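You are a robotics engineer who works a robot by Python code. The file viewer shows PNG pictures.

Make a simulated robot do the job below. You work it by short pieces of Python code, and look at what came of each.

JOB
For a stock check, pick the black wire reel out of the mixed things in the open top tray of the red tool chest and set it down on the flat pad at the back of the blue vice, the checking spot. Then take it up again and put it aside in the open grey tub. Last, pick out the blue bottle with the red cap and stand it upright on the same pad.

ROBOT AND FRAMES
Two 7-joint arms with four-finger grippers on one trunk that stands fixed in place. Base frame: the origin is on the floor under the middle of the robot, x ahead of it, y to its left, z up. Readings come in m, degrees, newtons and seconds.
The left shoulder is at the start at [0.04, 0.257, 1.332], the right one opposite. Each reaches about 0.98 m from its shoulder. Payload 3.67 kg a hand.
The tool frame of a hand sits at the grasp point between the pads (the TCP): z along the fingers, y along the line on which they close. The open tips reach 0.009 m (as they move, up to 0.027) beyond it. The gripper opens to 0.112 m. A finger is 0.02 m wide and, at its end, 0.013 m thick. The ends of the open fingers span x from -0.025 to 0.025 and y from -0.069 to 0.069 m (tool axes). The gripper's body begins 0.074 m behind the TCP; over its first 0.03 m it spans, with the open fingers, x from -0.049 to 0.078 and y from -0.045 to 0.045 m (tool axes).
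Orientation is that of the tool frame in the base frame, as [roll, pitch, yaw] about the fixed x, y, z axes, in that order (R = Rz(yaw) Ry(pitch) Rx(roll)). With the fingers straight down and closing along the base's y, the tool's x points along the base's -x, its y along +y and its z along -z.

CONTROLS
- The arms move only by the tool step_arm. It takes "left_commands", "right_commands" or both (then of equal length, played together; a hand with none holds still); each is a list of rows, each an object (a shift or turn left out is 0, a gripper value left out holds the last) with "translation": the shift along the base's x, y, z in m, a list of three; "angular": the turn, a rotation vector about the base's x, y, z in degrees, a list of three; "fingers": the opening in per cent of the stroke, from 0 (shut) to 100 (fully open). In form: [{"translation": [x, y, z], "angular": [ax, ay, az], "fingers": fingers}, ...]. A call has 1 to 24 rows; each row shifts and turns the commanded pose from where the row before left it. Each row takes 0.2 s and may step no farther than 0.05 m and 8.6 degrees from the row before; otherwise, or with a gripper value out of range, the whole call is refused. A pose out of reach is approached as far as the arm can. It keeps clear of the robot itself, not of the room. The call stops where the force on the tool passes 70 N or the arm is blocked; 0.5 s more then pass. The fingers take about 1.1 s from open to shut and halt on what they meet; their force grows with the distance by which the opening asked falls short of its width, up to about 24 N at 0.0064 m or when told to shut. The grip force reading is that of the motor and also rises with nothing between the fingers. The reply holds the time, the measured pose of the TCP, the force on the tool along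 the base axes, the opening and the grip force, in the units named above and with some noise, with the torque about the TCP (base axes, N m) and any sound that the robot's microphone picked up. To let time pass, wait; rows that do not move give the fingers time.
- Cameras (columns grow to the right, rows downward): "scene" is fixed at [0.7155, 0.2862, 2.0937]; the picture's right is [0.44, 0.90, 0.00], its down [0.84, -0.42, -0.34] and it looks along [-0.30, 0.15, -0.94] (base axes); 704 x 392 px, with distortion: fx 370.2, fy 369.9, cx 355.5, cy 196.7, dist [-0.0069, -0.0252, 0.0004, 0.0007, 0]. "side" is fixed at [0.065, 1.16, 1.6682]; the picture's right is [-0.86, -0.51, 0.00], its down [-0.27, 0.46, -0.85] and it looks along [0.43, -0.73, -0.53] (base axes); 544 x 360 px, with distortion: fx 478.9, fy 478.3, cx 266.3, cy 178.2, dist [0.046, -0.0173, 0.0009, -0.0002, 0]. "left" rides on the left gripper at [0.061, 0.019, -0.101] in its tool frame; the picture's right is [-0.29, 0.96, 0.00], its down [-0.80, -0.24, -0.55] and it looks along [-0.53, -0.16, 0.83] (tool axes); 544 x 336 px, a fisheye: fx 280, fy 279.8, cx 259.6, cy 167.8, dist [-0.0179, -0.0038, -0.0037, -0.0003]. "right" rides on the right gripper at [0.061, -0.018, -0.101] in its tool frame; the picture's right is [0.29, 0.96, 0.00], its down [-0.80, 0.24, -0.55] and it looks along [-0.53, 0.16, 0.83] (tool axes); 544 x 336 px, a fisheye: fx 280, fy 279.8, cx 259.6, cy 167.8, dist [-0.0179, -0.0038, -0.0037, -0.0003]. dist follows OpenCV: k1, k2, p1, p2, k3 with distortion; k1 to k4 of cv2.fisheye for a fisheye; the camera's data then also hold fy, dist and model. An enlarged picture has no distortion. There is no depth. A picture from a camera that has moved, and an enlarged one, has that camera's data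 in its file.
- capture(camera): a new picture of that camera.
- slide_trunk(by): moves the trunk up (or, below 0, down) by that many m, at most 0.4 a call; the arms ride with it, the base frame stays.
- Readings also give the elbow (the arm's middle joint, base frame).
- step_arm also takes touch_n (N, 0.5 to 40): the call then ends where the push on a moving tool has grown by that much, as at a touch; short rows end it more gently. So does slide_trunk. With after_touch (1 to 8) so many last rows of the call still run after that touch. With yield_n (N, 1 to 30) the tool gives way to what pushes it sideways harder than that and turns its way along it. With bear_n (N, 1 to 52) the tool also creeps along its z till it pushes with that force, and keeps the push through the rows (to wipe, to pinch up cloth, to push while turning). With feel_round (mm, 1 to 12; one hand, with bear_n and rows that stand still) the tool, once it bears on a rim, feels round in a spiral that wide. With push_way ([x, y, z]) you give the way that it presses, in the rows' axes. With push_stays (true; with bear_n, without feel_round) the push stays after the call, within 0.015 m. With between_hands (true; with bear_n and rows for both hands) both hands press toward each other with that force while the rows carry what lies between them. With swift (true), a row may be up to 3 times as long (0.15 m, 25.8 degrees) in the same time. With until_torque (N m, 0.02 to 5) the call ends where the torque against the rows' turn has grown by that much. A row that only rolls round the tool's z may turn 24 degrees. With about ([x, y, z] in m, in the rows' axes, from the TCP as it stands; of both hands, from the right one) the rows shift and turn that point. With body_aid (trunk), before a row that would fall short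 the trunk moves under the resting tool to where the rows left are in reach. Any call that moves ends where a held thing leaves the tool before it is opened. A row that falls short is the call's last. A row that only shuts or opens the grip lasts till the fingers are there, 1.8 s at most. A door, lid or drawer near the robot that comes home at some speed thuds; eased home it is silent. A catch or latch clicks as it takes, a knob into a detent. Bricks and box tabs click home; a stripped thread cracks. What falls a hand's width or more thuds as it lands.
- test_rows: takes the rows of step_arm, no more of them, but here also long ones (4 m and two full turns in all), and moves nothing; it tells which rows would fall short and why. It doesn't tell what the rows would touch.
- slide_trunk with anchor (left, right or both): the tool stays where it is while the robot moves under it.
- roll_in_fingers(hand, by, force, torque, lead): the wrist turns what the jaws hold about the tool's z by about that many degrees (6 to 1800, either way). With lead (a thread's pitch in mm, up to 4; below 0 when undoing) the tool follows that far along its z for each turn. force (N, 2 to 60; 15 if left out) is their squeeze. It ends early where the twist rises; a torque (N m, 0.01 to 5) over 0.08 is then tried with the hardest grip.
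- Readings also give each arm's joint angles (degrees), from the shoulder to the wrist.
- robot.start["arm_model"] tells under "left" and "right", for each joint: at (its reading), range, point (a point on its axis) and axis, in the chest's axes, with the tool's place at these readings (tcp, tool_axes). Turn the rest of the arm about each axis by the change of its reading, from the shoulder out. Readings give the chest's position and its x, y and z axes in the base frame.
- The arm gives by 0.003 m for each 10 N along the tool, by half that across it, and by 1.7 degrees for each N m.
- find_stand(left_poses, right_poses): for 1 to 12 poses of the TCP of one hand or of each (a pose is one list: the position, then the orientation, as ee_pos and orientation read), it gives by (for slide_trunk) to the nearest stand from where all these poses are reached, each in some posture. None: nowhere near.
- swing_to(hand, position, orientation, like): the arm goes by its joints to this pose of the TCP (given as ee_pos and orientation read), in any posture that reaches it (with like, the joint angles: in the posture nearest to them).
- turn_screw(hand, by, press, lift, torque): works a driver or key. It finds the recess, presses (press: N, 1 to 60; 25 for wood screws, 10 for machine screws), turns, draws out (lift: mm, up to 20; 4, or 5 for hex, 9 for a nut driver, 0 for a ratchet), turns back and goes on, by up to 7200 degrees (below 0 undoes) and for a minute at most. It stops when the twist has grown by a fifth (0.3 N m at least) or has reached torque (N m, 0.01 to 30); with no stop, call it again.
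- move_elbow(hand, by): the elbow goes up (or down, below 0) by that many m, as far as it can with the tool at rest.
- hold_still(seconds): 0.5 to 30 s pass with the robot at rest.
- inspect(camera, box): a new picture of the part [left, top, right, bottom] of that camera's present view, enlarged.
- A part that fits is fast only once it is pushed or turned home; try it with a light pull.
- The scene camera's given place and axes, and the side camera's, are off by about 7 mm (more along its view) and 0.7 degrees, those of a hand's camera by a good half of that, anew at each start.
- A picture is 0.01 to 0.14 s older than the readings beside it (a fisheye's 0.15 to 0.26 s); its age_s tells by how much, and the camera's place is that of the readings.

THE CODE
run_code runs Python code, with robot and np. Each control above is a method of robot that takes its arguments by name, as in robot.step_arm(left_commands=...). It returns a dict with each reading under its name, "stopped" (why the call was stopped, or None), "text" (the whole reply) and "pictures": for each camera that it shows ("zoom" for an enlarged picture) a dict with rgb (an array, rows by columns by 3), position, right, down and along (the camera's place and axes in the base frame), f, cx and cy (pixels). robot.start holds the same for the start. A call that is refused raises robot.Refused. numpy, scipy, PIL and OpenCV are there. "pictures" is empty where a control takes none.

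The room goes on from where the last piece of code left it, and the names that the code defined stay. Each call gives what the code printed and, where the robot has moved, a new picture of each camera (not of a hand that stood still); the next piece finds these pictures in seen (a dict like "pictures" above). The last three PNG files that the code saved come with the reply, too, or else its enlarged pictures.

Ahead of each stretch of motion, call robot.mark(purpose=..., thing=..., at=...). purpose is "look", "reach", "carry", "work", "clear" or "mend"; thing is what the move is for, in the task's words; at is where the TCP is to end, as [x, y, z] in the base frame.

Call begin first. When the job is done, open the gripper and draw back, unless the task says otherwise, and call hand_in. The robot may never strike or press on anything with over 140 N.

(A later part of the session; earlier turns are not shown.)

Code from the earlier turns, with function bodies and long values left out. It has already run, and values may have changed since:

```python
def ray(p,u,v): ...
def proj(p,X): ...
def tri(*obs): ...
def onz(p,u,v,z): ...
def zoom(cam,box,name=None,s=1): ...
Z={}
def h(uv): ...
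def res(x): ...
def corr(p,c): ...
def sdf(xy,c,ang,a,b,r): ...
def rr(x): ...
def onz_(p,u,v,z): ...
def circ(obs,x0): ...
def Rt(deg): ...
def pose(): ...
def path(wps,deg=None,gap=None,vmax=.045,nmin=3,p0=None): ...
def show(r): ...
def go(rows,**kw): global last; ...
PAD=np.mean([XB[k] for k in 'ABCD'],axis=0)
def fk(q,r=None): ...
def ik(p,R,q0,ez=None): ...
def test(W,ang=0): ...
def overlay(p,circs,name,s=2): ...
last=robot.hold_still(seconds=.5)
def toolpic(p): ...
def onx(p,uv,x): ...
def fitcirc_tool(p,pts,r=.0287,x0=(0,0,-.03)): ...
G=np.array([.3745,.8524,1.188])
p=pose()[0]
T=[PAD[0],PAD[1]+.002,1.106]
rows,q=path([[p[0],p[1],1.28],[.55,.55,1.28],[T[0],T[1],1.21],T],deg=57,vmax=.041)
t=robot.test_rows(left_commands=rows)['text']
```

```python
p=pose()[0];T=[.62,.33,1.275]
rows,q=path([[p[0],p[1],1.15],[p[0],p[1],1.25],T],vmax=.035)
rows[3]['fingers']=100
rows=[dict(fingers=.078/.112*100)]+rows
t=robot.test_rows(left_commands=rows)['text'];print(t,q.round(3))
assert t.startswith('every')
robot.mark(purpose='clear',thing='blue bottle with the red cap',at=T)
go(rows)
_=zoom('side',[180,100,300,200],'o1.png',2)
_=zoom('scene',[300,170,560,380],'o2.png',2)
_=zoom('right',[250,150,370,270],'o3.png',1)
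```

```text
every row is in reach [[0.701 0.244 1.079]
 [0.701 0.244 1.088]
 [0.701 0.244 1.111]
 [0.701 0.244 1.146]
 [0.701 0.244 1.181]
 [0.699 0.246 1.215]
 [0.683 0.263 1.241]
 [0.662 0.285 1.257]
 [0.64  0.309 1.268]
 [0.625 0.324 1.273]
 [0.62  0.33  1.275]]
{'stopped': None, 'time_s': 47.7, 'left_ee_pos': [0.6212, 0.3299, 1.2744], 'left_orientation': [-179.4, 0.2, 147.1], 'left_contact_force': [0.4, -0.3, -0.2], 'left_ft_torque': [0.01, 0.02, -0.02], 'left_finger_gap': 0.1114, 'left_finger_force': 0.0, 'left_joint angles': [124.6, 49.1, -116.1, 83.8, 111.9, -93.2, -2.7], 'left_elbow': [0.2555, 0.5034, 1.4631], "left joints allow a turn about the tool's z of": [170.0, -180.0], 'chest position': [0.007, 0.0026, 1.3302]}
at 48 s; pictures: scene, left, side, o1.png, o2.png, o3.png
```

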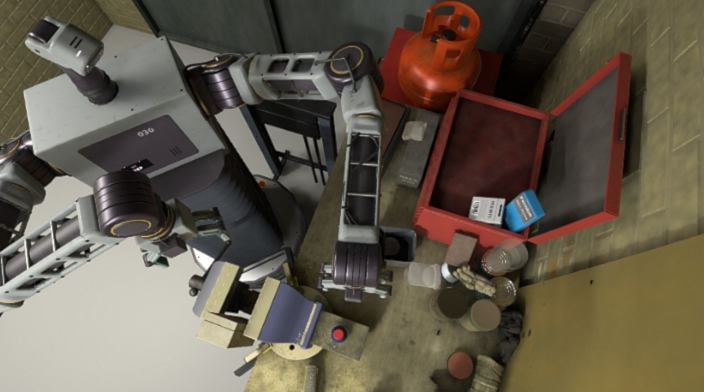

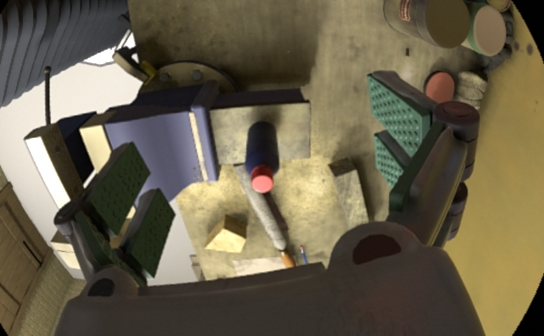

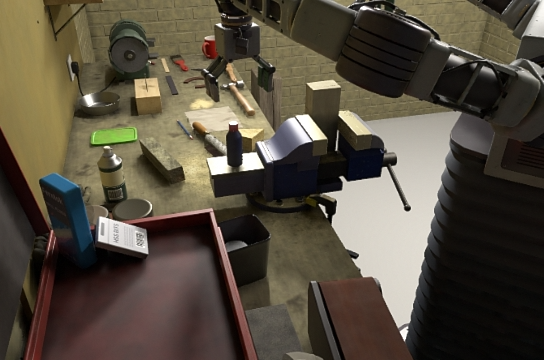

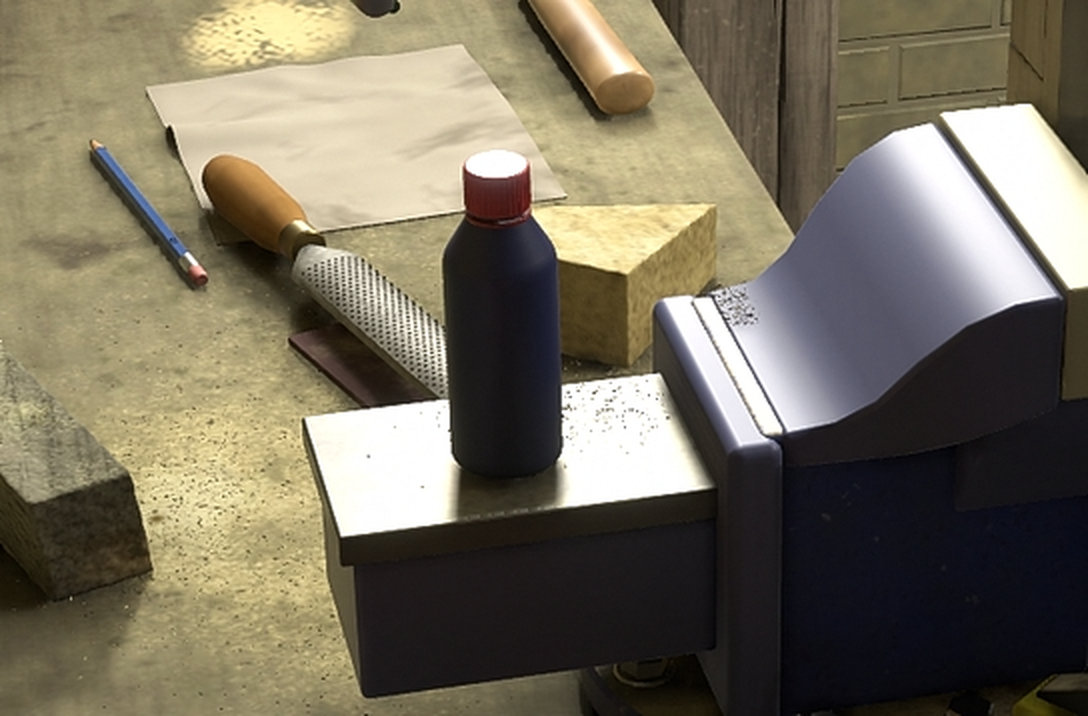

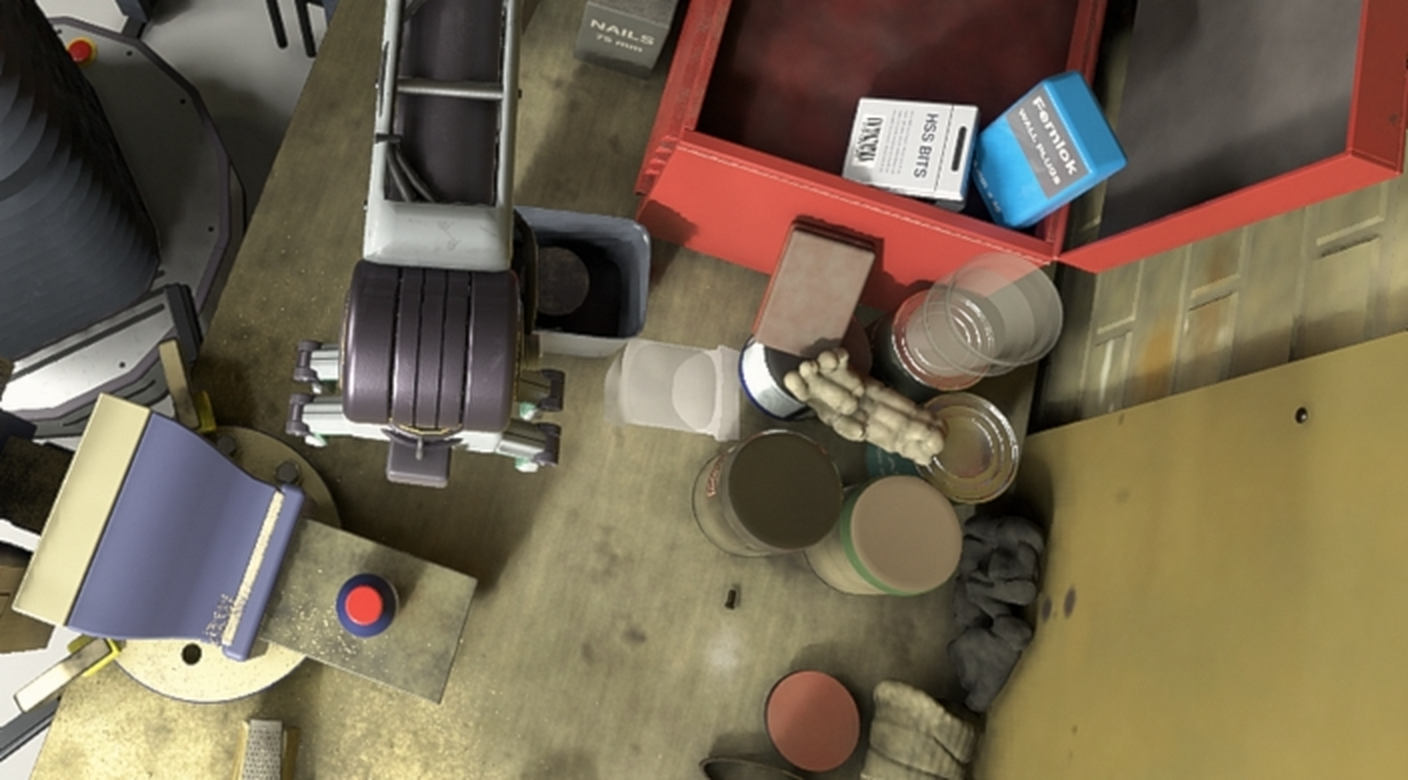

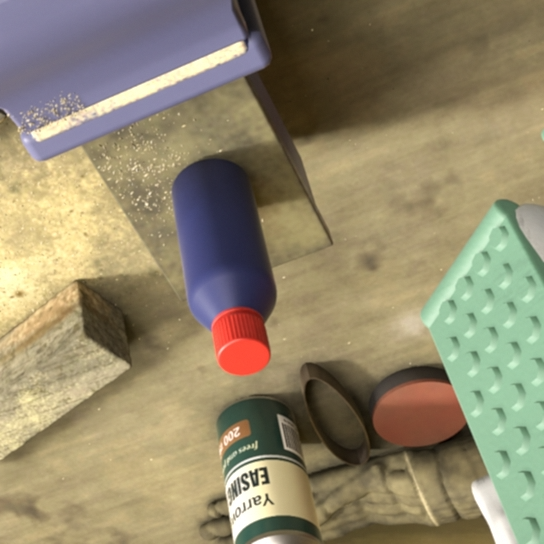

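Request:
hand_in()

```text
Handed in.
```

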